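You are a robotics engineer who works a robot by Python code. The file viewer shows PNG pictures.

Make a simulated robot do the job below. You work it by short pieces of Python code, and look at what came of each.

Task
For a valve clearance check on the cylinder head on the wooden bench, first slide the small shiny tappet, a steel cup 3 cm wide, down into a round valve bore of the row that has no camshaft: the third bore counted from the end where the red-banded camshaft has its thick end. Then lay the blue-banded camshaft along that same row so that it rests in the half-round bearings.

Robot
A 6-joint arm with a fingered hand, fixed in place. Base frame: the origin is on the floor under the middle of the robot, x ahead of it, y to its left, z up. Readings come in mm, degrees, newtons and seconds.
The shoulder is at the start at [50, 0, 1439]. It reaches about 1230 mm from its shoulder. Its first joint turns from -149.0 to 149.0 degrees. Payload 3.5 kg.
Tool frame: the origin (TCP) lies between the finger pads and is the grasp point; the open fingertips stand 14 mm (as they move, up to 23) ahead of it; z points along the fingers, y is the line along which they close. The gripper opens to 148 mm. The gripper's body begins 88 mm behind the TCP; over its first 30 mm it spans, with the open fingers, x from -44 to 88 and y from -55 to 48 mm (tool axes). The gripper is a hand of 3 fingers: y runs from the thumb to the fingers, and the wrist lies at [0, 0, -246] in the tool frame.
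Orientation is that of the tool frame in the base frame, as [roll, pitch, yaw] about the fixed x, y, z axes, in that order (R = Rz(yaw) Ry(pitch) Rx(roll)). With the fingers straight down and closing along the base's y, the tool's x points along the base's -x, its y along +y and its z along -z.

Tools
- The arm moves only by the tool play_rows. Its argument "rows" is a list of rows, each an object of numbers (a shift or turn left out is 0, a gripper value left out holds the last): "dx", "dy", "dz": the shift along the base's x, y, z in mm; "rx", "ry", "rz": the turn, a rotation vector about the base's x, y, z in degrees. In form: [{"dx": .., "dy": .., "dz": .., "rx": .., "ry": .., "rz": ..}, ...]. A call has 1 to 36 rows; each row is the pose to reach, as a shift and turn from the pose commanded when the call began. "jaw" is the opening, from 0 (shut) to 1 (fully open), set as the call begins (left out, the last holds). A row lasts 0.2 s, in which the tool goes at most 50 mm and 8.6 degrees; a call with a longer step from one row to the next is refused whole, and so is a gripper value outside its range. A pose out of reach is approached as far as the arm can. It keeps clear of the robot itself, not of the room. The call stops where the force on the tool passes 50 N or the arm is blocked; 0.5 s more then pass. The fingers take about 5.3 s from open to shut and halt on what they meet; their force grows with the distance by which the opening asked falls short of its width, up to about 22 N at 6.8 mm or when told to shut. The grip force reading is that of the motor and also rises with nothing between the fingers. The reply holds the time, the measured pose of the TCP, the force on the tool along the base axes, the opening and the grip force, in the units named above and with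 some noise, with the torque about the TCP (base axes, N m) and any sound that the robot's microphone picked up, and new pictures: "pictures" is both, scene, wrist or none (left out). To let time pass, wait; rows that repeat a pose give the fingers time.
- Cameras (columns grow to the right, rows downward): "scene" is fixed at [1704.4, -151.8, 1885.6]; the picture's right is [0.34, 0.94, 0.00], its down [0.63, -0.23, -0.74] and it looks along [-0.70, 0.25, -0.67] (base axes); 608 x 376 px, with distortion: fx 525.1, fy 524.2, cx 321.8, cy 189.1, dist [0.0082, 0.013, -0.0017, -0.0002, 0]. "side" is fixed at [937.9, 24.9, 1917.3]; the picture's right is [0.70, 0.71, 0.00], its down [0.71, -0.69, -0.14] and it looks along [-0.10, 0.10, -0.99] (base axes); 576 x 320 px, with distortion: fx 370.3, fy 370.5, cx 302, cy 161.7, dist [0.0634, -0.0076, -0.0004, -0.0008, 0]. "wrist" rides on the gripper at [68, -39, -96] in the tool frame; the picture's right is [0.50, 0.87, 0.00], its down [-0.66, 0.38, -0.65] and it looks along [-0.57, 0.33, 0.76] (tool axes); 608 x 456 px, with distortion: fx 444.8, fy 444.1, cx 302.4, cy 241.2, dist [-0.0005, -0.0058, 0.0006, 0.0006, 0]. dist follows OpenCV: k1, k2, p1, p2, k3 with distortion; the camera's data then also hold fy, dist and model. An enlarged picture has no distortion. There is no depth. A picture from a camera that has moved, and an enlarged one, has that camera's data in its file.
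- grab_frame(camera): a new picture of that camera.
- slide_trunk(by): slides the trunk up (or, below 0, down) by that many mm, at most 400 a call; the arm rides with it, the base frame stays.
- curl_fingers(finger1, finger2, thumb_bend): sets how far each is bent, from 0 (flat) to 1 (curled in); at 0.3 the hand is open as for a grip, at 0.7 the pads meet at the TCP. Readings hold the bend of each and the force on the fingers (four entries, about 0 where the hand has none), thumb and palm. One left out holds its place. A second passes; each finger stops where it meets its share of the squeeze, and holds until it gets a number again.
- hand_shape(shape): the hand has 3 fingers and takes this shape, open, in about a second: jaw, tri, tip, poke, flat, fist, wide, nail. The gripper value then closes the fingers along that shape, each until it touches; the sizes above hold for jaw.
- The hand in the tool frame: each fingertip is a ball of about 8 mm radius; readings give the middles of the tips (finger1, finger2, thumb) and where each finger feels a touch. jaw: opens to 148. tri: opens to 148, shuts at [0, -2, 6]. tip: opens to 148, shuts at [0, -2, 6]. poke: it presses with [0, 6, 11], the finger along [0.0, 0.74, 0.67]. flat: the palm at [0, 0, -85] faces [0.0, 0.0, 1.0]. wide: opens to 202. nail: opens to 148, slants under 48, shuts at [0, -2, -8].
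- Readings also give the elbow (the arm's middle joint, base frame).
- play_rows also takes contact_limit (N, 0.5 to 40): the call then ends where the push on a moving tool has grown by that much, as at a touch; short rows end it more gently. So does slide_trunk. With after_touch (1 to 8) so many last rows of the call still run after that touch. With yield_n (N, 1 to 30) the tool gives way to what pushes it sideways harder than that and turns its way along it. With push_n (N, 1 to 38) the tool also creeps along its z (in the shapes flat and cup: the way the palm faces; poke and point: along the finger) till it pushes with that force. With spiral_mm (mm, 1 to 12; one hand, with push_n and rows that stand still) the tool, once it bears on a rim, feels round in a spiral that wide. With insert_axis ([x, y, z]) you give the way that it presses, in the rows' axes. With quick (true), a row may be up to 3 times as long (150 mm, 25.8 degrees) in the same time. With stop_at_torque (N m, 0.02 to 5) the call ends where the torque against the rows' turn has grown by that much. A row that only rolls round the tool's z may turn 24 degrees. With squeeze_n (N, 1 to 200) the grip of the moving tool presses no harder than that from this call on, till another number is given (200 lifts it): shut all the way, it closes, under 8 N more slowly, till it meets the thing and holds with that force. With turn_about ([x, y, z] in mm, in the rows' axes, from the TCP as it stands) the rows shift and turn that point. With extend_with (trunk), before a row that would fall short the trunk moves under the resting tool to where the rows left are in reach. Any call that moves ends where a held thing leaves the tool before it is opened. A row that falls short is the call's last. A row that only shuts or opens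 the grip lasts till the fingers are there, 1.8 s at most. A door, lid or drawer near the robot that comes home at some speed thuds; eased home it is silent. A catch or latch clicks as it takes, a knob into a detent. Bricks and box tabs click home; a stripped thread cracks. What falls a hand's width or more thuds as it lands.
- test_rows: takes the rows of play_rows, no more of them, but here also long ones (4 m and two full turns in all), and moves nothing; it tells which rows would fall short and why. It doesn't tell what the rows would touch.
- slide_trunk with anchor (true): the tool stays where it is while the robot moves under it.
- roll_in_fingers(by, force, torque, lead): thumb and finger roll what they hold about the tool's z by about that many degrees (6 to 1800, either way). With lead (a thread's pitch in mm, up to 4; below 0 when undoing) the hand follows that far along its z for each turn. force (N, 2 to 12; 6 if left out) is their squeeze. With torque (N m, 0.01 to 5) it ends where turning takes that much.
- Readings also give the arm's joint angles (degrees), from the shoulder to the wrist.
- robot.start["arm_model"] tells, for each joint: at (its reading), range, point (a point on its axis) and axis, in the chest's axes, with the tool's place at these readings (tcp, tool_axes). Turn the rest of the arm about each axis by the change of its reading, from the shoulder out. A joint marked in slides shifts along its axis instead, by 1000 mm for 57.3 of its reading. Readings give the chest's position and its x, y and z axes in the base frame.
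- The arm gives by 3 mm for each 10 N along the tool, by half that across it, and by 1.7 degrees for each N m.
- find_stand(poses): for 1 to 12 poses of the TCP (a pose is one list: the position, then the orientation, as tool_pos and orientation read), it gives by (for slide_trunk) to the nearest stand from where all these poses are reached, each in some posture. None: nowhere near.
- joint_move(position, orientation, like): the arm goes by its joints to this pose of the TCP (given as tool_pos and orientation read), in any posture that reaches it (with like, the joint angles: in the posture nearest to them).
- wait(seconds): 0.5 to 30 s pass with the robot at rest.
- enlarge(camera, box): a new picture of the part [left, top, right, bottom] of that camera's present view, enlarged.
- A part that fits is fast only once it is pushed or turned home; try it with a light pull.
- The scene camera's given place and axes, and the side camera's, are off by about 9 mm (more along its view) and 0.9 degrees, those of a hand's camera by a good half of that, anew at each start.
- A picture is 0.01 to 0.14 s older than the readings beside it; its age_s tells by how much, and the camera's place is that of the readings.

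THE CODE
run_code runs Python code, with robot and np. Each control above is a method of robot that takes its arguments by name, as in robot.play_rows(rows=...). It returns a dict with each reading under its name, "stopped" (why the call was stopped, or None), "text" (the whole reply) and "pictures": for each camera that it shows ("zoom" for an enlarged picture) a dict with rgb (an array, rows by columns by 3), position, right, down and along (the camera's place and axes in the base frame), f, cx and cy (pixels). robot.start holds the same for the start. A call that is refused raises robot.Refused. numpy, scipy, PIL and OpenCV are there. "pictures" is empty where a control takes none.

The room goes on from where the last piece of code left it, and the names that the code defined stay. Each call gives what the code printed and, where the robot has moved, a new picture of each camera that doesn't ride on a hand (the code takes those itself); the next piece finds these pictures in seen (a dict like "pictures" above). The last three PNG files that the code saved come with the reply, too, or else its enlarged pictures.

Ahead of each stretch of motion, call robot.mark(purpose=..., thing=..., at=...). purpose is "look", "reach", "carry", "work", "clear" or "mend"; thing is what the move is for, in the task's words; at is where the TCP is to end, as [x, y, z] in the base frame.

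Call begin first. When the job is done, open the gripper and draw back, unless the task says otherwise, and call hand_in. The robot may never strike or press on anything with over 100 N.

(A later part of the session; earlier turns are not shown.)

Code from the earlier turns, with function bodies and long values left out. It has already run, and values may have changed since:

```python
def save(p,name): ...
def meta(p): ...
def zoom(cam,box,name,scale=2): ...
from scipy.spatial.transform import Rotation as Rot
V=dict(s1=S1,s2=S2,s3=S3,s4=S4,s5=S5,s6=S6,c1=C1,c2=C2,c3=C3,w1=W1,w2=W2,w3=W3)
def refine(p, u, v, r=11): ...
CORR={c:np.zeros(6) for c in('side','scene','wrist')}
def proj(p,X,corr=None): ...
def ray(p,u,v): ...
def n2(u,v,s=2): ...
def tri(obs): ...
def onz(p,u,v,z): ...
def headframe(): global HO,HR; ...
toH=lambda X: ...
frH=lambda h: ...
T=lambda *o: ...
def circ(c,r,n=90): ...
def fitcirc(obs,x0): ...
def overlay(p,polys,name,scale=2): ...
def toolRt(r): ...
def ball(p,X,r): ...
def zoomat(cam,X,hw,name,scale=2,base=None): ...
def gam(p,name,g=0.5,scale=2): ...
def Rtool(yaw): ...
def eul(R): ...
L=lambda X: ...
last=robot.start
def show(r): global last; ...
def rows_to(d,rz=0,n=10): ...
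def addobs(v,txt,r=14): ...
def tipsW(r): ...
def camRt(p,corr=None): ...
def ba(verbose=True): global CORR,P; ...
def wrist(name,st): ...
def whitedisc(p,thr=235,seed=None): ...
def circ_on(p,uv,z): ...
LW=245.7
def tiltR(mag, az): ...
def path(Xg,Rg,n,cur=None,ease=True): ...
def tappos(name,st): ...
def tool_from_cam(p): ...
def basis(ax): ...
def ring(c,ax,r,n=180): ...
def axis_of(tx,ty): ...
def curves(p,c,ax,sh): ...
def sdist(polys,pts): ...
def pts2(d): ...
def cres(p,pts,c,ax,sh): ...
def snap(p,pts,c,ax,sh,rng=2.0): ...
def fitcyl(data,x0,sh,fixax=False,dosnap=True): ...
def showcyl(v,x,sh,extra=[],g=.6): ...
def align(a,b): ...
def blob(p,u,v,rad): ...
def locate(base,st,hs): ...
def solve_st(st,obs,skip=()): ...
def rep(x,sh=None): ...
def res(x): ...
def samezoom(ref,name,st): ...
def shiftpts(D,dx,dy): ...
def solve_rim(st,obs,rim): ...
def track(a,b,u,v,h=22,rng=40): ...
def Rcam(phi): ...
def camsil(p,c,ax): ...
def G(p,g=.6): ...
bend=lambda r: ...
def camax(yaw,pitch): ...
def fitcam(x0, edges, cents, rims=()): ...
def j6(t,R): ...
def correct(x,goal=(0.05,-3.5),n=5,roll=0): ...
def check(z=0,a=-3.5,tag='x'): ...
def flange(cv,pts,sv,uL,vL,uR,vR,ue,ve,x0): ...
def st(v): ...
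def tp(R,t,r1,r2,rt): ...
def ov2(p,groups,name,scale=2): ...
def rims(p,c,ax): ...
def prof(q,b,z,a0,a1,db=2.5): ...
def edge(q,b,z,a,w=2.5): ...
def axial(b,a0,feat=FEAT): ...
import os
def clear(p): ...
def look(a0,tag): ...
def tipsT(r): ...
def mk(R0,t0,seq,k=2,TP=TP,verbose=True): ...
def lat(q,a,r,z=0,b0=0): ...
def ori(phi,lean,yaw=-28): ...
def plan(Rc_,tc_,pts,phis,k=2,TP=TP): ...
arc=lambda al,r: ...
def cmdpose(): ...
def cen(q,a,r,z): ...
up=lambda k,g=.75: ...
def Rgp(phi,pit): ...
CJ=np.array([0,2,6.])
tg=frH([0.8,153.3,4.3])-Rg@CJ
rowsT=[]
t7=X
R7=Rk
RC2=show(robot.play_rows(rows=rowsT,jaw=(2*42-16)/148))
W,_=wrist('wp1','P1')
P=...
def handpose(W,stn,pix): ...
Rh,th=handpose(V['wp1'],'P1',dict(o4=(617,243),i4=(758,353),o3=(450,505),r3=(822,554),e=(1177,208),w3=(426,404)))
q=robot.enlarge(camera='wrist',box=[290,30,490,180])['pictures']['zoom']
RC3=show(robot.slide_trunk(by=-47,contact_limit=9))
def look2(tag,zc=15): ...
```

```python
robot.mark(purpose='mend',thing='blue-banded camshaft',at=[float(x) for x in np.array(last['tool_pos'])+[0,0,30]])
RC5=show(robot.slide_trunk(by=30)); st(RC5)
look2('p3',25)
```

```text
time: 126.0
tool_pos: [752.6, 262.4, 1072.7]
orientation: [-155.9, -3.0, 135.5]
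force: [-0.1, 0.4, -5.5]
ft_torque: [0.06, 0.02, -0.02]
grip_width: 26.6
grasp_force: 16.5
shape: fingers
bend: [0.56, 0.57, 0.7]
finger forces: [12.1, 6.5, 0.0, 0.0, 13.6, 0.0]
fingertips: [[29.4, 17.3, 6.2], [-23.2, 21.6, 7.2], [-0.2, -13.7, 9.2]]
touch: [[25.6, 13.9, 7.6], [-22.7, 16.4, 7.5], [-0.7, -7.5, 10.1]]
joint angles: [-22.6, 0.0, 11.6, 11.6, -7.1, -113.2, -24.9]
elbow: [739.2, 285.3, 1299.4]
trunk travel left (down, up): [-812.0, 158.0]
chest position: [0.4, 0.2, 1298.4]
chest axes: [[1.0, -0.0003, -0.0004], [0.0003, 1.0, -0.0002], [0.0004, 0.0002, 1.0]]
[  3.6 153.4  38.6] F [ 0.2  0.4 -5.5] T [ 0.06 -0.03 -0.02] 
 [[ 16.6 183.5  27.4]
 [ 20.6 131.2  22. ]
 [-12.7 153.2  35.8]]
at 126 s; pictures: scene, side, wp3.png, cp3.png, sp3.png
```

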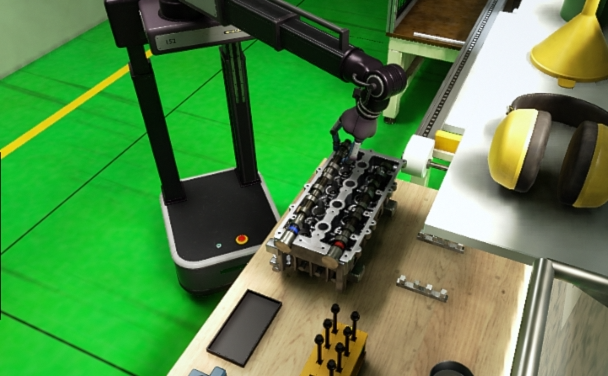

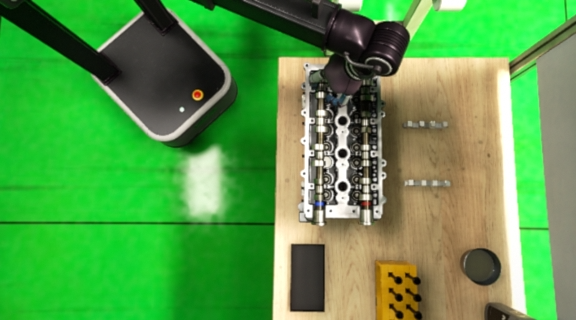

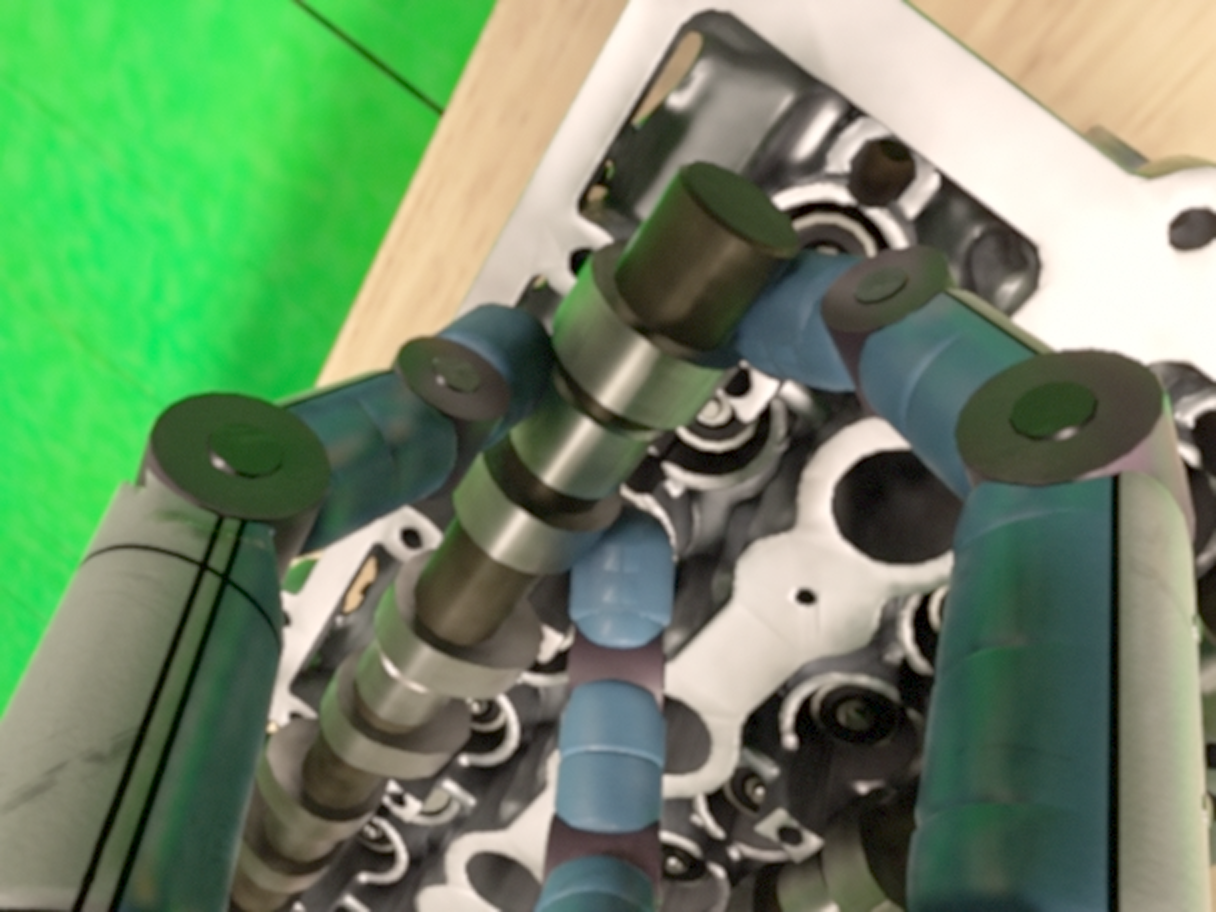

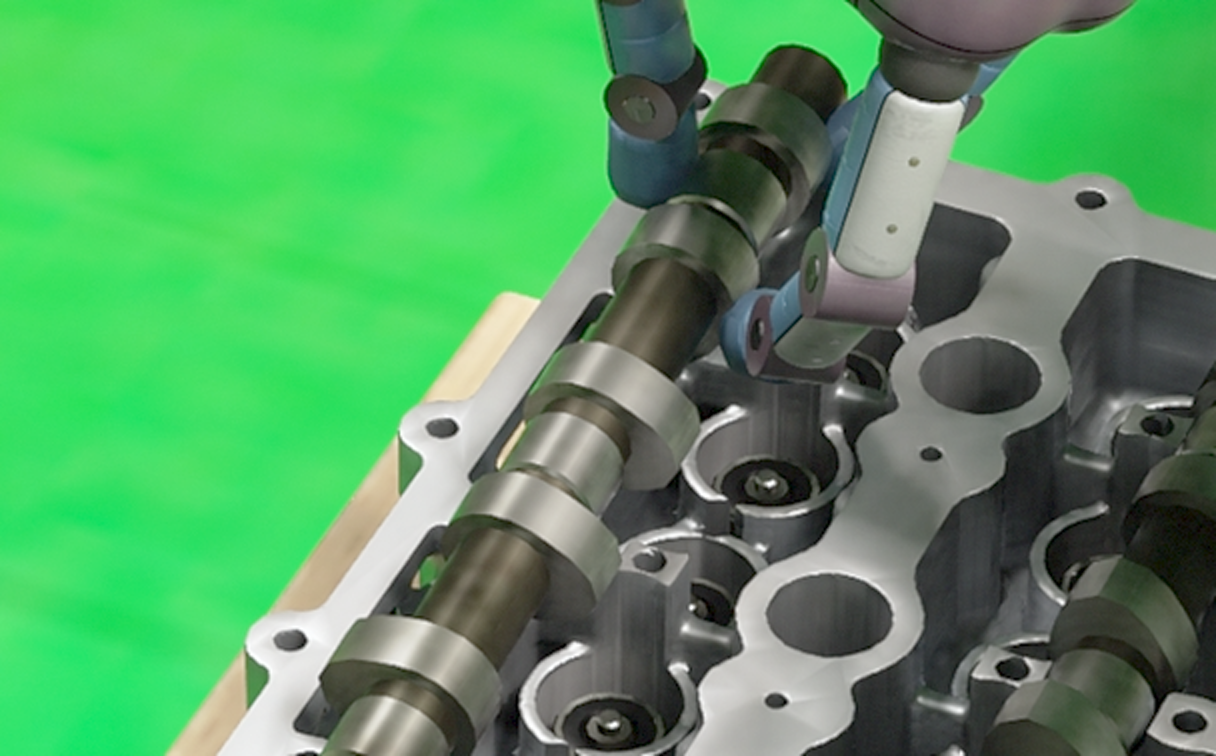

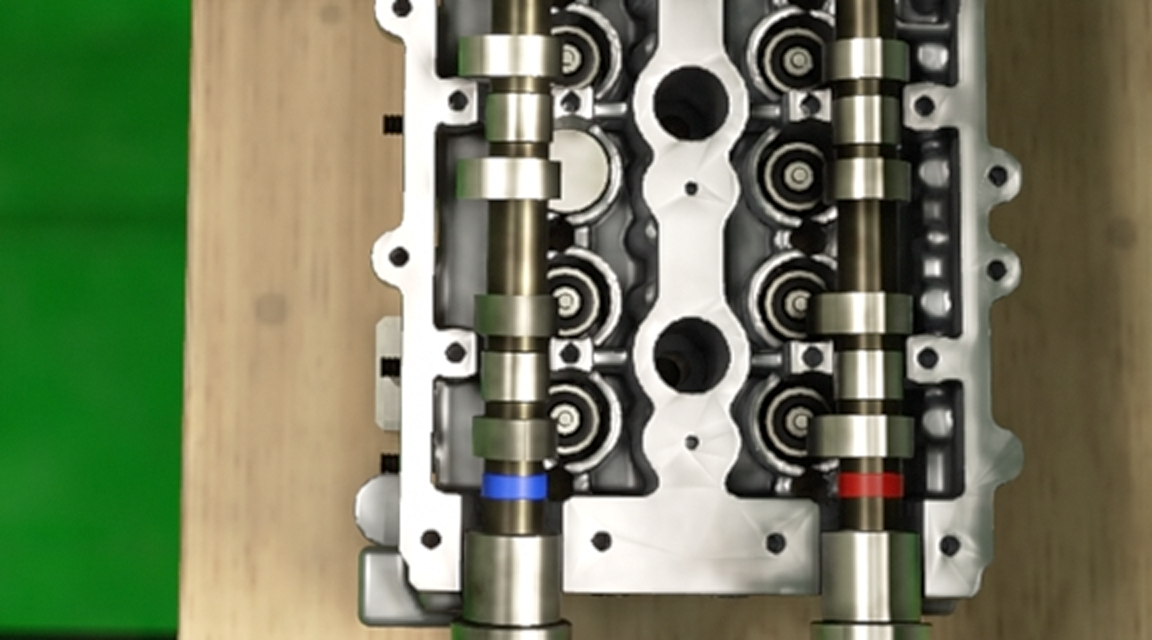

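```python
CJ=np.array([0,1.8,8.5])
Rcur=R7.copy(); tcur=t7+[0,0,-47+30]
print(toH(cmdpose()[1]),toH(tcur),toH(tcur+Rcur@CJ))
def rollrows(Rcur,tcur,ph0,pi0,ph1,pi1,db,da,n):
    c0=tcur+Rcur@CJ; wz=tcur[2]-LW*Rcur[2,2]; rows=[]
    for k in range(1,n+1):
        s=k/n; s=s*s*(3-2*s); Rk=Rgp(ph0+(ph1-ph0)*s,pi0+(pi1-pi0)*s**2); X=c0+HR@[db*min(1,2.5*s),da*s**3,0]-Rk@CJ; X[2]=wz+LW*Rk[2,2]
        d=X-tcur; g=np.degrees(Rot.from_matrix(Rk@Rcur.T).as_rotvec())
        rows.append(dict(dx=float(d[0]),dy=float(d[1]),dz=float(d[2]),rx=float(g[0]),ry=float(g[1]),rz=float(g[2])))
        print(round(ph0+(ph1-ph0)*s),np.round(toH(X+Rk@CJ),1).tolist(),end='; ')
    print(); assert robot.test_rows(rows=rows)['text'].startswith('every')
    return rows,Rk,X
rows,Rn_,tn_=rollrows(Rcur,tcur,24,3,-35,7,1.0,-4.5,16)
robot.mark(purpose='mend',thing='blue-banded camshaft',at=[float(x) for x in tn_])
RC6=show(robot.play_rows(rows=rows)); st(RC6); Rcur,tcur=Rn_,tn_
look2('p4',35)
```

```text
[  2.71 153.25  39.8 ] [  1.41 152.97  38.75] [ -0.4  153.42  30.27]
23 [-0.4, 153.4, 29.1]; 21 [-0.3, 153.4, 26.0]; 19 [-0.2, 153.4, 21.7]; 15 [-0.0, 153.4, 17.0]; 10 [0.2, 153.4, 12.9]; 5 [0.4, 153.3, 10.1]; 0 [0.6, 153.1, 9.2]; -6 [0.6, 152.9, 10.7]; -11 [0.6, 152.5, 14.5]; -16 [0.6, 152.0, 20.3]; -21 [0.6, 151.4, 27.8]; -26 [0.6, 150.7, 36.0]; -30 [0.6, 150.0, 44.0]; -32 [0.6, 149.5, 50.8]; -34 [0.6, 149.1, 55.5]; -35 [0.6, 148.9, 57.3]; 
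time: 129.9
tool_pos: [751.9, 253.0, 1097.4]
orientation: [144.9, -6.1, 135.0]
force: [1.6, -1.1, -4.7]
ft_torque: [-0.01, -0.02, 0.04]
grip_width: 26.6
grasp_force: 10.7
shape: fingers
bend: [0.57, 0.58, 0.69]
finger forces: [6.7, 4.3, 0.0, 0.0, 11.9, 0.1]
fingertips: [[26.6, 17.3, 5.9], [-24.3, 18.2, 7.2], [0.4, -14.7, 8.2]]
touch: [[24.1, 12.3, 4.8], [-23.2, 12.8, 7.1], [0.3, -9.6, 7.3]]
joint angles: [-12.6, 0.0, 5.5, 5.5, 25.2, -63.9, -36.3]
elbow: [570.3, 113.2, 1297.5]
joints allow a turn about the tool's z of: [0.0, 0.0]
trunk travel left (down, up): [-812.0, 158.0]
chest position: [0.5, 0.1, 1298.1]
chest axes: [[1.0, -0.0001, -0.0005], [0.0001, 1.0, -0.0001], [0.0005, 0.0001, 1.0]]
[ -3.5 147.2  63.3] F [ 0.4 -1.9 -4.7] T [-0.02 -0.01  0.04] 
 [[ 14.  173.1  71.2]
 [ 15.5 122.6  65.3]
 [-10.8 149.2  48.3]]
at 130 s; pictures: scene, side, wp4.png, cp4.png, sp4.png
```

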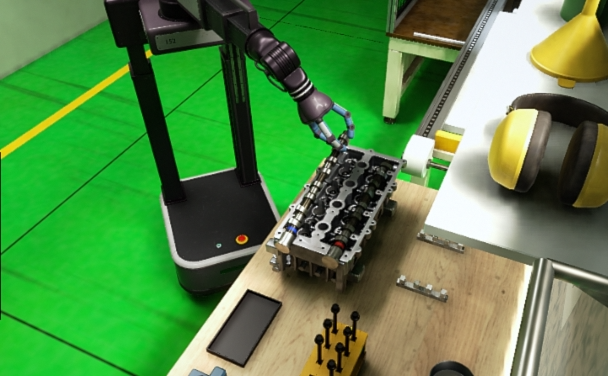

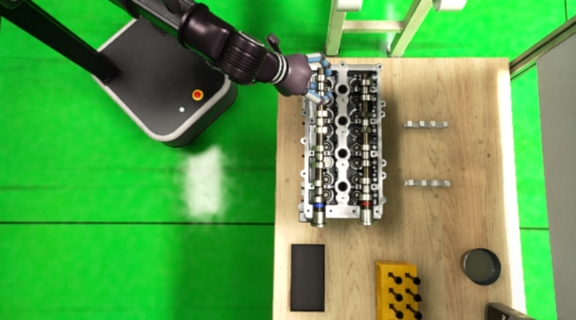

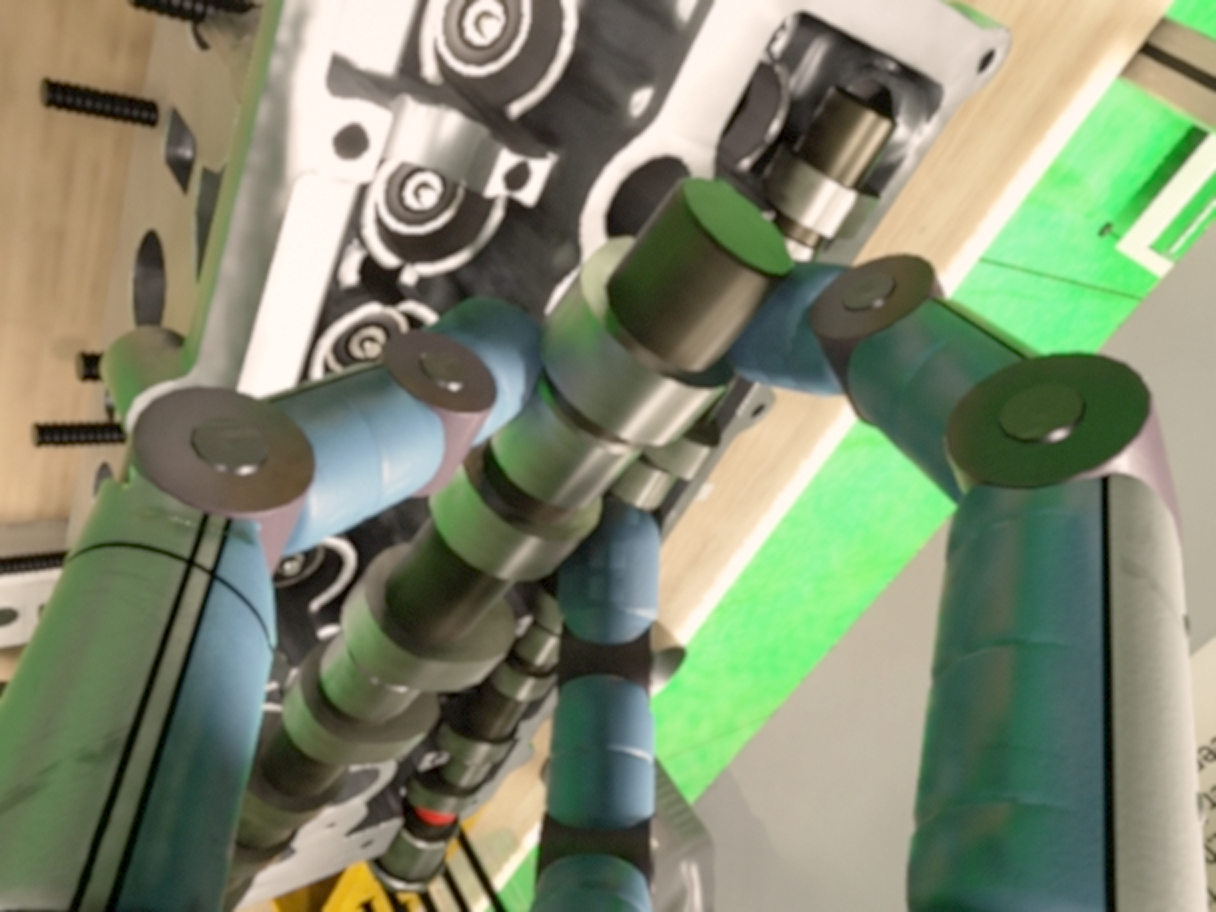

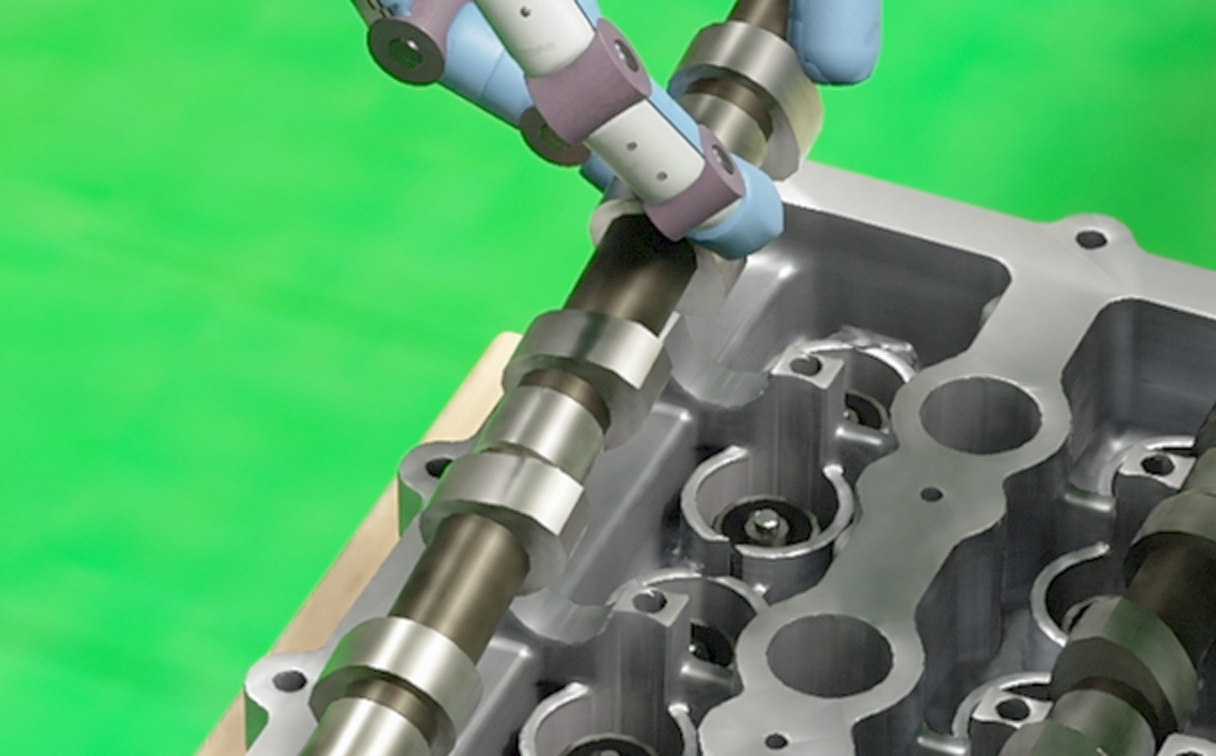

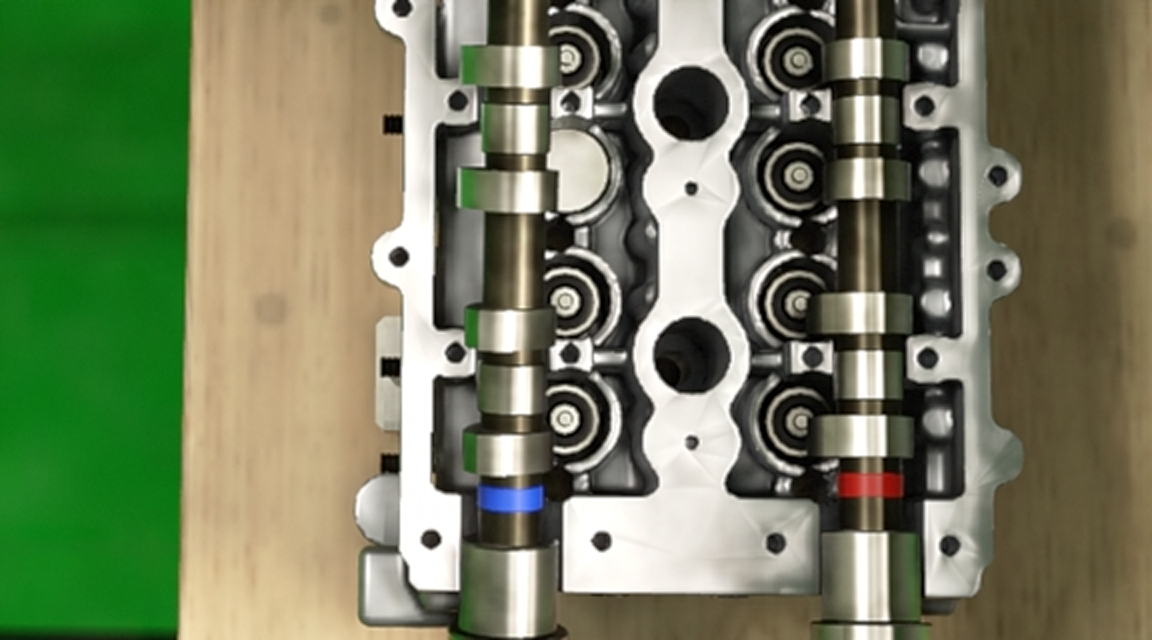

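```python
P['c']=onz(V['sn5b'],*n2(992,46.5),HO[2]); P['rw']=onz(V['sn5b'],*n2(1014,311),HO[2]); P['sp']=onz(V['sn5b'],*n2(725,205),HO[2])
Rh,th=handpose(V['wp4'],'P4',dict(o4=(350,141),i4=(517,177),c=(988,61),rw=(757,408)))
print(toH(th),toH(tcur),toH(th+Rh@CJ),np.round([toH(th+Rh@np.array(v)) for v in last['fingertips']],1))
```

```text
P4 [-36.2  -25.17  55.45  -1.29  13.18   2.51] sd [ 4.75  1.55 22.3   3.02  2.59  3.23] {'o4': [-7.9, -0.12], 'i4': [0.21, 3.29], 'c': [-0.06, 0.16], 'rw': [0.1, -7.69]}
[ 30.86 133.1   21.16] [ -5.75 148.19  63.14] [ 38.14 134.57  16.65] [[ 43.2 160.9  32.1]
 [ 52.  111.   27.2]
 [ 26.5 134.4   4.9]]
at 130 s; pictures: none, as the robot has not moved
```

```python
CORR['P4']=np.zeros(6); P['rw2']=onz(V['sn5b'],*n2(1009,385),HO[2])
for k in P: print(k,np.round((proj(V['wp4'],P[k])+.5)*2-.5),end='; ')
Rh,th=handpose(V['wp4'],'P4',dict(o4=(350,141),i4=(517,177),c=(988,61),rw2=(757,408)))
print(toH(th),toH(tcur),toH(th+Rh@CJ),np.round([toH(th+Rh@np.array(v)) for v in last['fingertips']],1))
```

```text
o4 [348. 138.]; i4 [514. 173.]; o3 [243. 482.]; r3 [595. 302.]; e [798. -93.]; w3 [172. 410.]; c [984.  59.]; rw [801. 346.]; sp [647. 200.]; rw2 [756. 407.]; P4 [-0.15 -1.93  0.05 -0.35 -0.03 -0.28] sd [0.43 0.28 0.32 0.06 0.09 0.07] {'o4': [0.11, 0.06], 'i4': [-0.08, -0.12], 'c': [-0.0, -0.03], 'rw2': [-0.01, 0.05]}
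[ -4.5  147.79  63.76] [ -5.75 148.19  63.14] [  1.86 148.37  57.87] [[ 13.1 173.7  71.5]
 [ 14.5 123.2  65.9]
 [-11.8 149.7  48.7]]
at 130 s; pictures: none, as the robot has not moved
```

```python
robot.mark(purpose='mend',thing='blue-banded camshaft',at=[float(x) for x in tcur+[0,0,-38.5]])
RC7=show(robot.slide_trunk(by=-38.5,contact_limit=5)); st(RC7)
look2('p5',15)
```

```text
time: 133.0
tool_pos: [749.1, 253.2, 1062.0]
orientation: [145.1, -6.0, 134.8]
force: [-1.3, 0.8, -2.2]
ft_torque: [-0.07, 0.01, -0.04]
grip_width: 25.3
grasp_force: 19.9
shape: fingers
bend: [0.56, 0.58, 0.68]
finger forces: [13.0, 7.3, 0.0, 0.0, 19.2, 0.0]
fingertips: [[27.7, 16.6, 6.9], [-21.4, 21.9, 5.8], [0.7, -11.7, 5.9]]
touch: [[26.3, 14.1, 4.9], [-21.7, 16.8, 5.4], [0.2, -7.5, 5.7]]
joint angles: [-12.7, 0.0, 5.5, 5.5, 24.8, -64.0, -36.0]
elbow: [567.2, 114.1, 1261.5]
trunk travel left (down, up): [-777.0, 193.0]
chest position: [-0.1, 0.3, 1263.5]
chest axes: [[1.0, 0.0, -0.0001], [0.0, 1.0, -0.0002], [0.0001, 0.0002, 1.0]]
stopped: the force on the tool changed by as much as was asked; the commanded pose is now the measured one
[ -5.4 149.3  27.9] F [-0.4  1.5 -2.2] T [-0.04  0.06 -0.04] 
 [[ 12.3 176.4  34.6]
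 [ 15.9 127.2  33.4]
 [-11.6 151.3  16.5]]
at 133 s; pictures: scene, side, wp5.png, cp5.png, sp5.png
```

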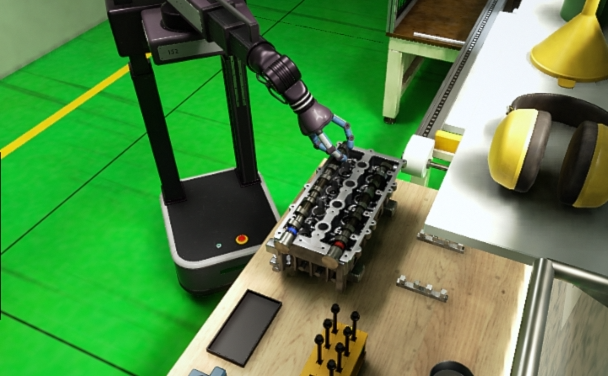

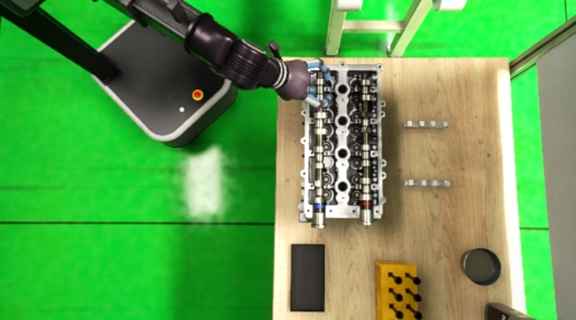

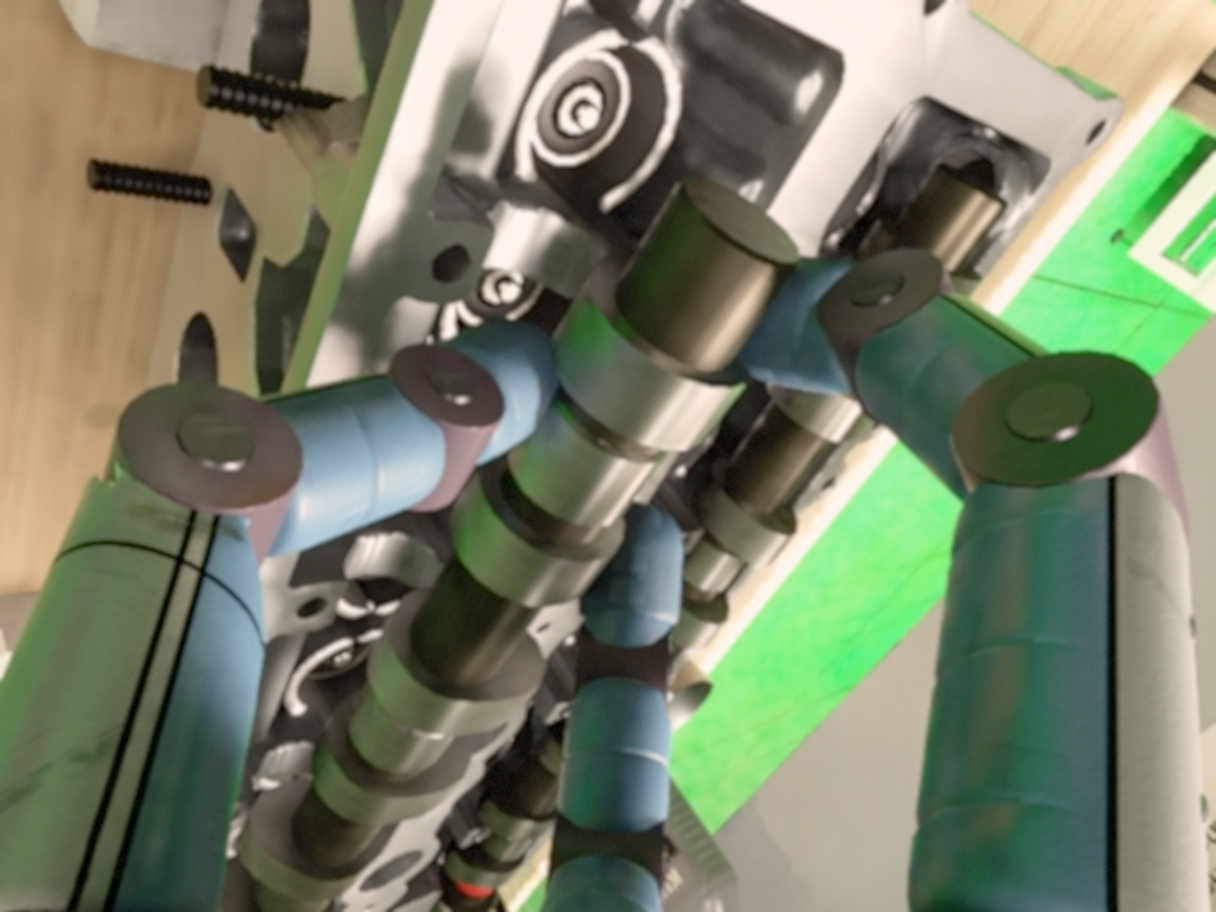

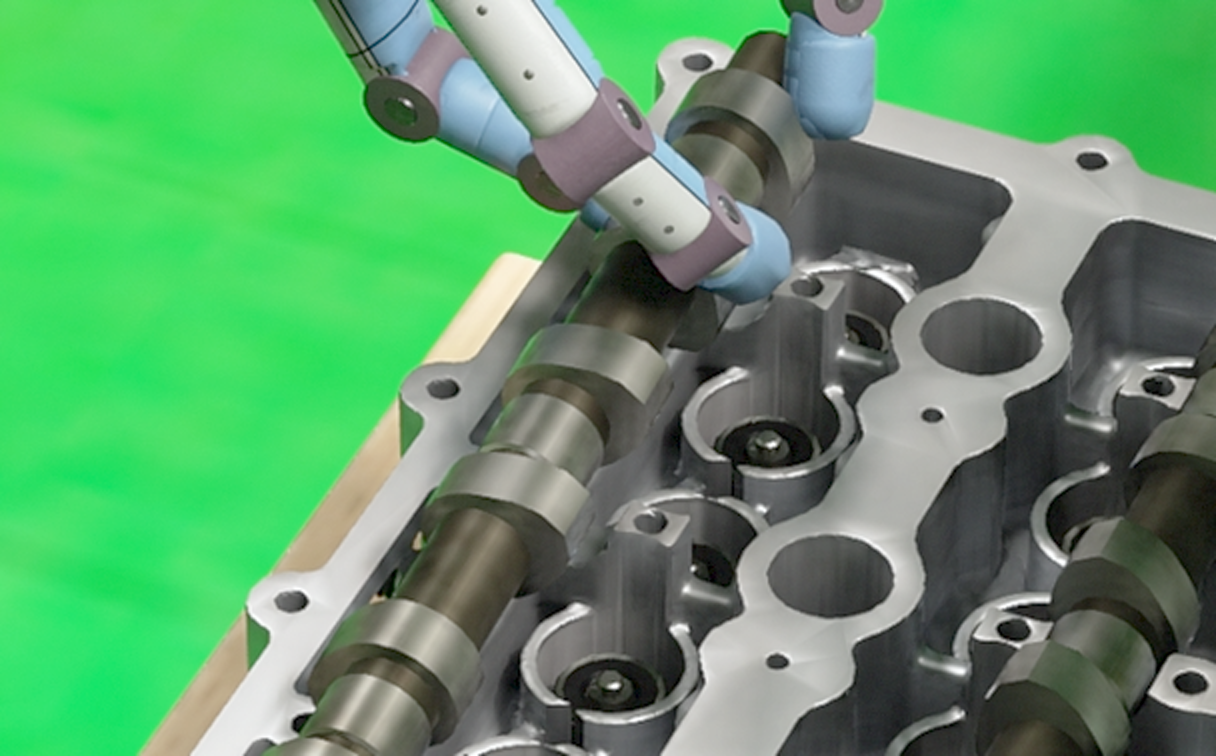

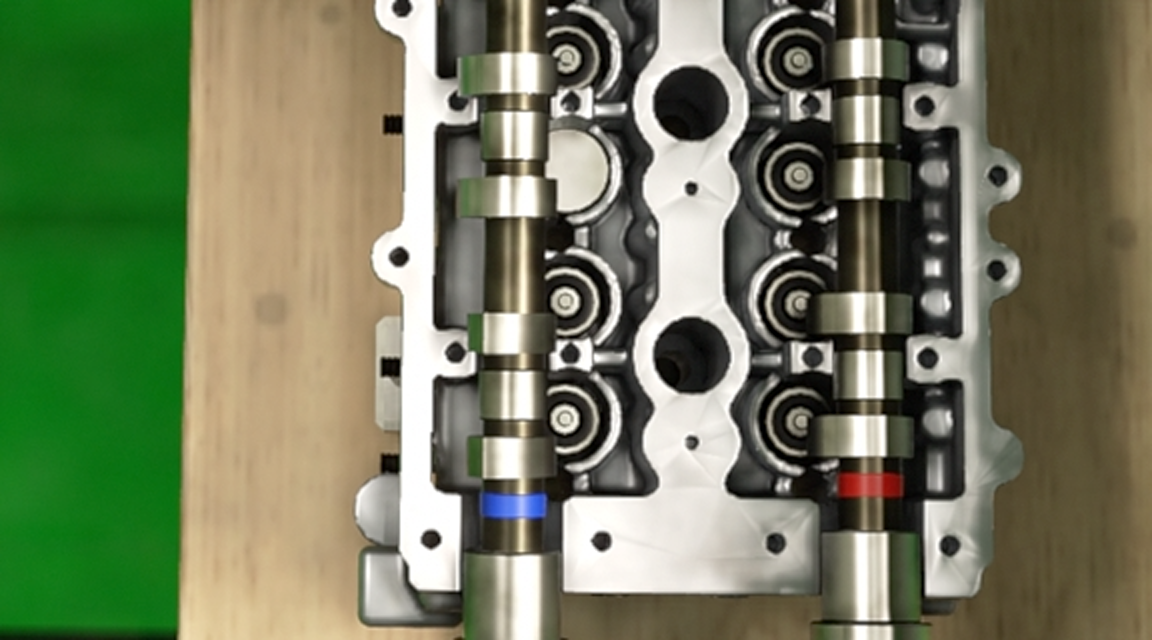

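```python
Rcur,tcur=toolRt(last)
Rn_=Rot.from_rotvec(HR[:,0]*np.radians(-1.5)).as_matrix()@Rot.from_rotvec(HR[:,1]*np.radians(-.5)).as_matrix()@Rcur
tn_=tcur+Rcur@CJ+HR@[0.5,8.5,0]-Rn_@CJ
rows=path(tn_,Rn_,5); print(rows[-1]); assert robot.test_rows(rows=rows)['text'].startswith('every')
robot.mark(purpose='mend',thing='blue-banded camshaft',at=[float(x) for x in tn_])
RC8=show(robot.play_rows(rows=rows)); st(RC8)
look2('p6',15)
def bandpos():
    out=[]
    for b,ch in((0,2),(111.6,0)):
        q=zoomat('side',frH([b,-121,10]),20,'tmp'); g=q['rgb'].astype(float); m=(g[...,ch]-np.max(np.delete(g,ch,2),2))>45; v,u=np.nonzero(m)
        out.append(toH(onz(q,u.mean(),v.mean(),HO[2]+7)))
    os.remove('tmp.png'); return np.round(out[0]-out[1]+[111.6,0,0],2)[:2]
print(bandpos())
```

```text
{'dx': -5.795244451847452, 'dy': 6.441916984051716, 'dz': 0.7608929456314626, 'rx': -0.7085236117837314, 'ry': -1.413484055657333, 'rz': 0.006544984694033035}
time: 134.2
tool_pos: [747.4, 258.9, 1063.0]
orientation: [144.3, -4.8, 135.0]
force: [4.3, -1.9, -2.7]
ft_torque: [-0.02, 0.04, -0.05]
grip_width: 25.0
grasp_force: 18.7
shape: fingers
bend: [0.57, 0.58, 0.68]
finger forces: [12.9, 7.2, 0.1, 0.0, 17.6, 0.0]
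fingertips: [[26.6, 17.8, 7.1], [-21.2, 22.1, 7.4], [0.2, -11.7, 5.7]]
touch: [[24.8, 14.8, 4.9], [-22.4, 16.5, 5.1], [-0.4, -6.0, 5.1]]
joint angles: [-13.6, 0.0, 5.3, 5.3, 24.0, -62.5, -35.9]
elbow: [560.4, 124.8, 1262.7]
joints allow a turn about the tool's z of: [200.0, -130.0]
trunk travel left (down, up): [-777.0, 193.0]
chest position: [0.5, 0.9, 1262.6]
chest axes: [[1.0, -0.0003, -0.0005], [0.0003, 1.0, 0.0], [0.0005, 0.0, 1.0]]
[ -2.5 154.6  28.9] F [ 1.7 -4.4 -2.7] T [ 0.01  0.04 -0.05] 
 [[ 16.  180.7  35.7]
 [ 19.7 132.9  34. ]
 [ -8.7 155.7  17.5]]
[ 2.61 -2.48]
at 134 s; pictures: scene, side, wp6.png, cp6.png, sp6.png
```

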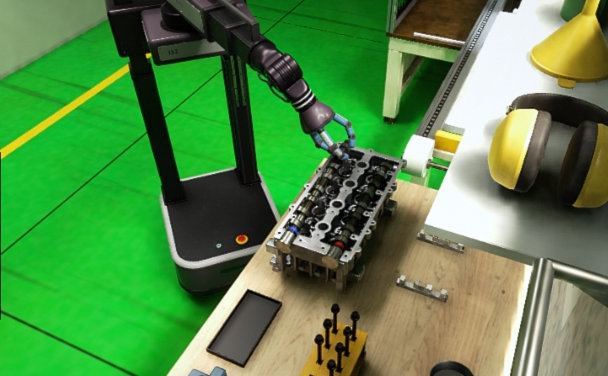

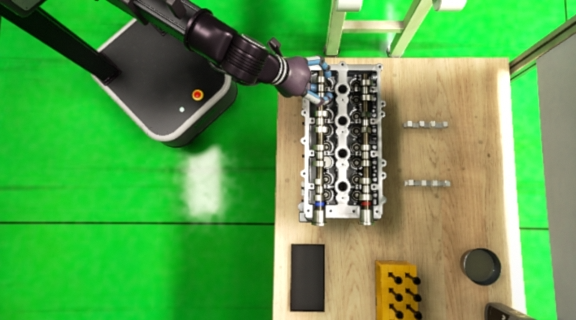

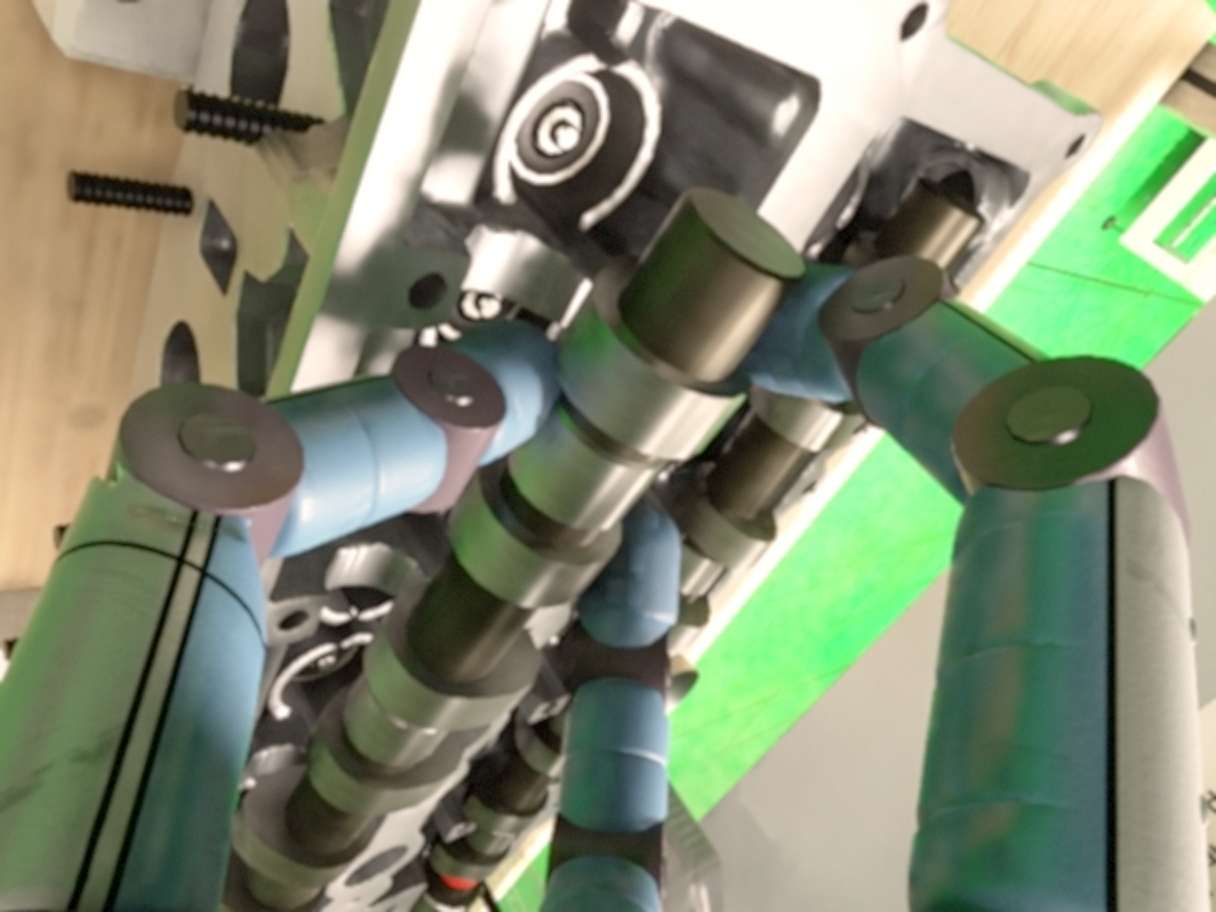

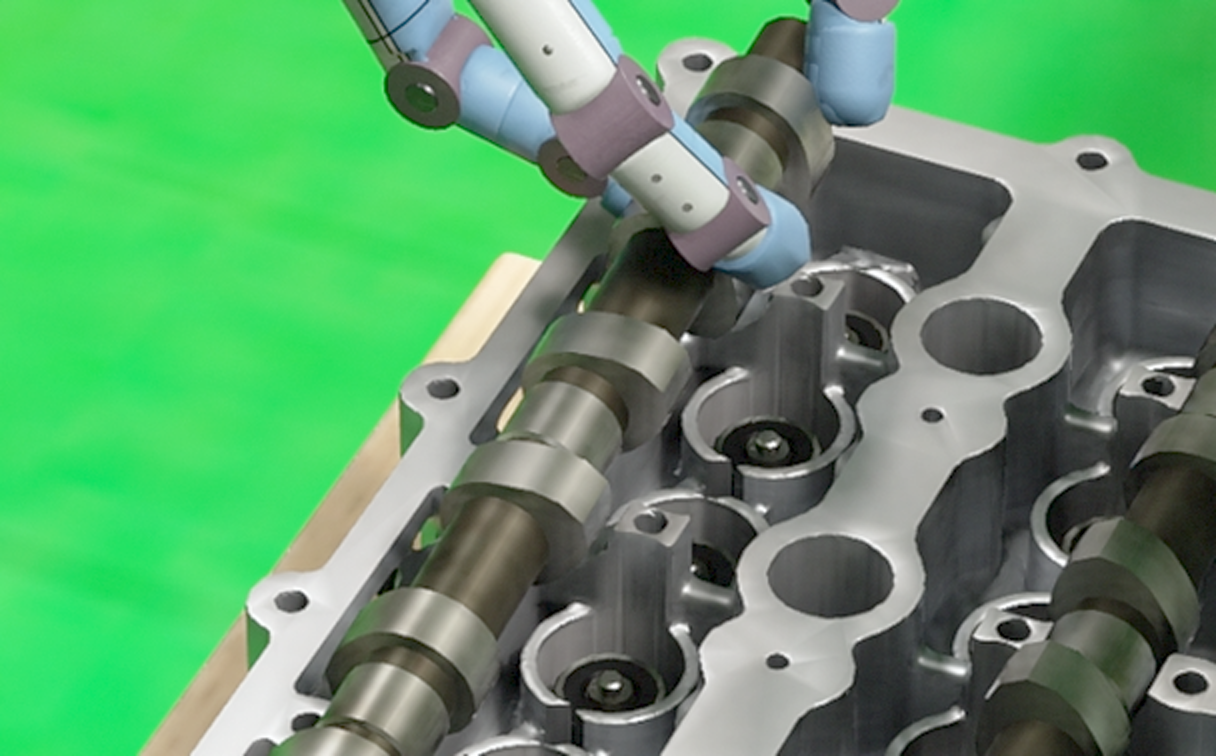

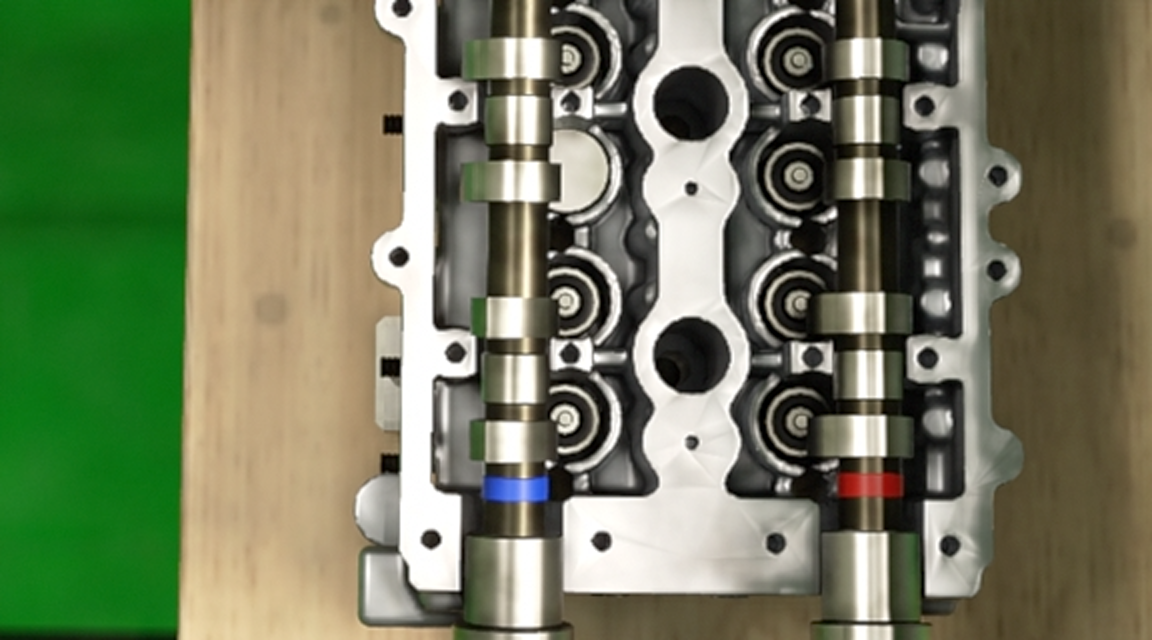

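```python
d=HR@[-1.5,1.5,0]
RC9=show(robot.play_rows(rows=rows_to(d,0,3))); st(RC9); print(bandpos())
W,_=wrist('wp7','P7'); CORR['P7']=np.zeros(6)
pix={}
for k,uv in dict(o4=(427,291),o3=(294,619),c=(1076,145),e=(914,21)).items():
    dd,sc=track(V['wp6'],W,*n2(*uv),h=9,rng=14); pix[k]=tuple(np.array(uv)+2*dd); print(k,dd,sc)
Rh,th=handpose(W,'P7',pix); tips=np.array([toH(th+Rh@np.array(v)) for v in last['fingertips']]); print(np.round(tips,1))
look2('p7b',15)
```

```text
time: 135.4
tool_pos: [743.5, 259.3, 1062.6]
orientation: [144.5, -4.6, 135.1]
force: [2.7, -2.6, -4.9]
ft_torque: [-0.01, 0.04, -0.03]
grip_width: 24.7
grasp_force: 19.1
shape: fingers
bend: [0.57, 0.57, 0.68]
finger forces: [12.0, 6.8, 0.0, 0.0, 19.7, 0.1]
fingertips: [[26.3, 18.1, 6.5], [-23.5, 22.4, 7.4], [0.2, -11.7, 5.7]]
touch: [[25.5, 14.6, 4.5], [-22.9, 17.2, 5.1], [-0.3, -7.8, 4.7]]
joint angles: [-13.6, 0.0, 5.2, 5.2, 23.9, -62.4, -36.0]
elbow: [557.4, 118.4, 1262.6]
joints allow a turn about the tool's z of: [200.0, -130.0]
trunk travel left (down, up): [-777.0, 193.0]
chest position: [0.6, 0.9, 1262.5]
chest axes: [[1.0, 0.0001, -0.0006], [-0.0001, 1.0, 0.0], [0.0006, 0.0, 1.0]]
[ -5.  157.6  28.5] F [ 0.1 -3.7 -4.9] T [ 0.02  0.04 -0.03] 
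 [[ 13.4 183.5  35.8]
 [ 17.6 133.7  33.6]
 [-11.2 158.7  17.1]]
[ 2.45 -0.25]
o4 [3.44 7.31] 0.98
o3 [1.69 2.56] 0.97
c [-2.31  7.56] 1.0
e [-0.56 10.56] 1.01
P7 [-1.79 -0.85 -1.33 -0.21 -0.08 -0.16] sd [0.2  0.29 0.13 0.09 0.06 0.04] {'o4': [0.01, 0.01], 'o3': [0.01, 0.01], 'c': [-0.0, 0.03], 'e': [-0.02, -0.06]}
[[ 11.9 183.   36.1]
 [ 15.9 133.2  34.1]
 [-12.9 158.2  17.5]]
at 135 s; pictures: scene, side, wp7b.png, cp7b.png, sp7b.png
```

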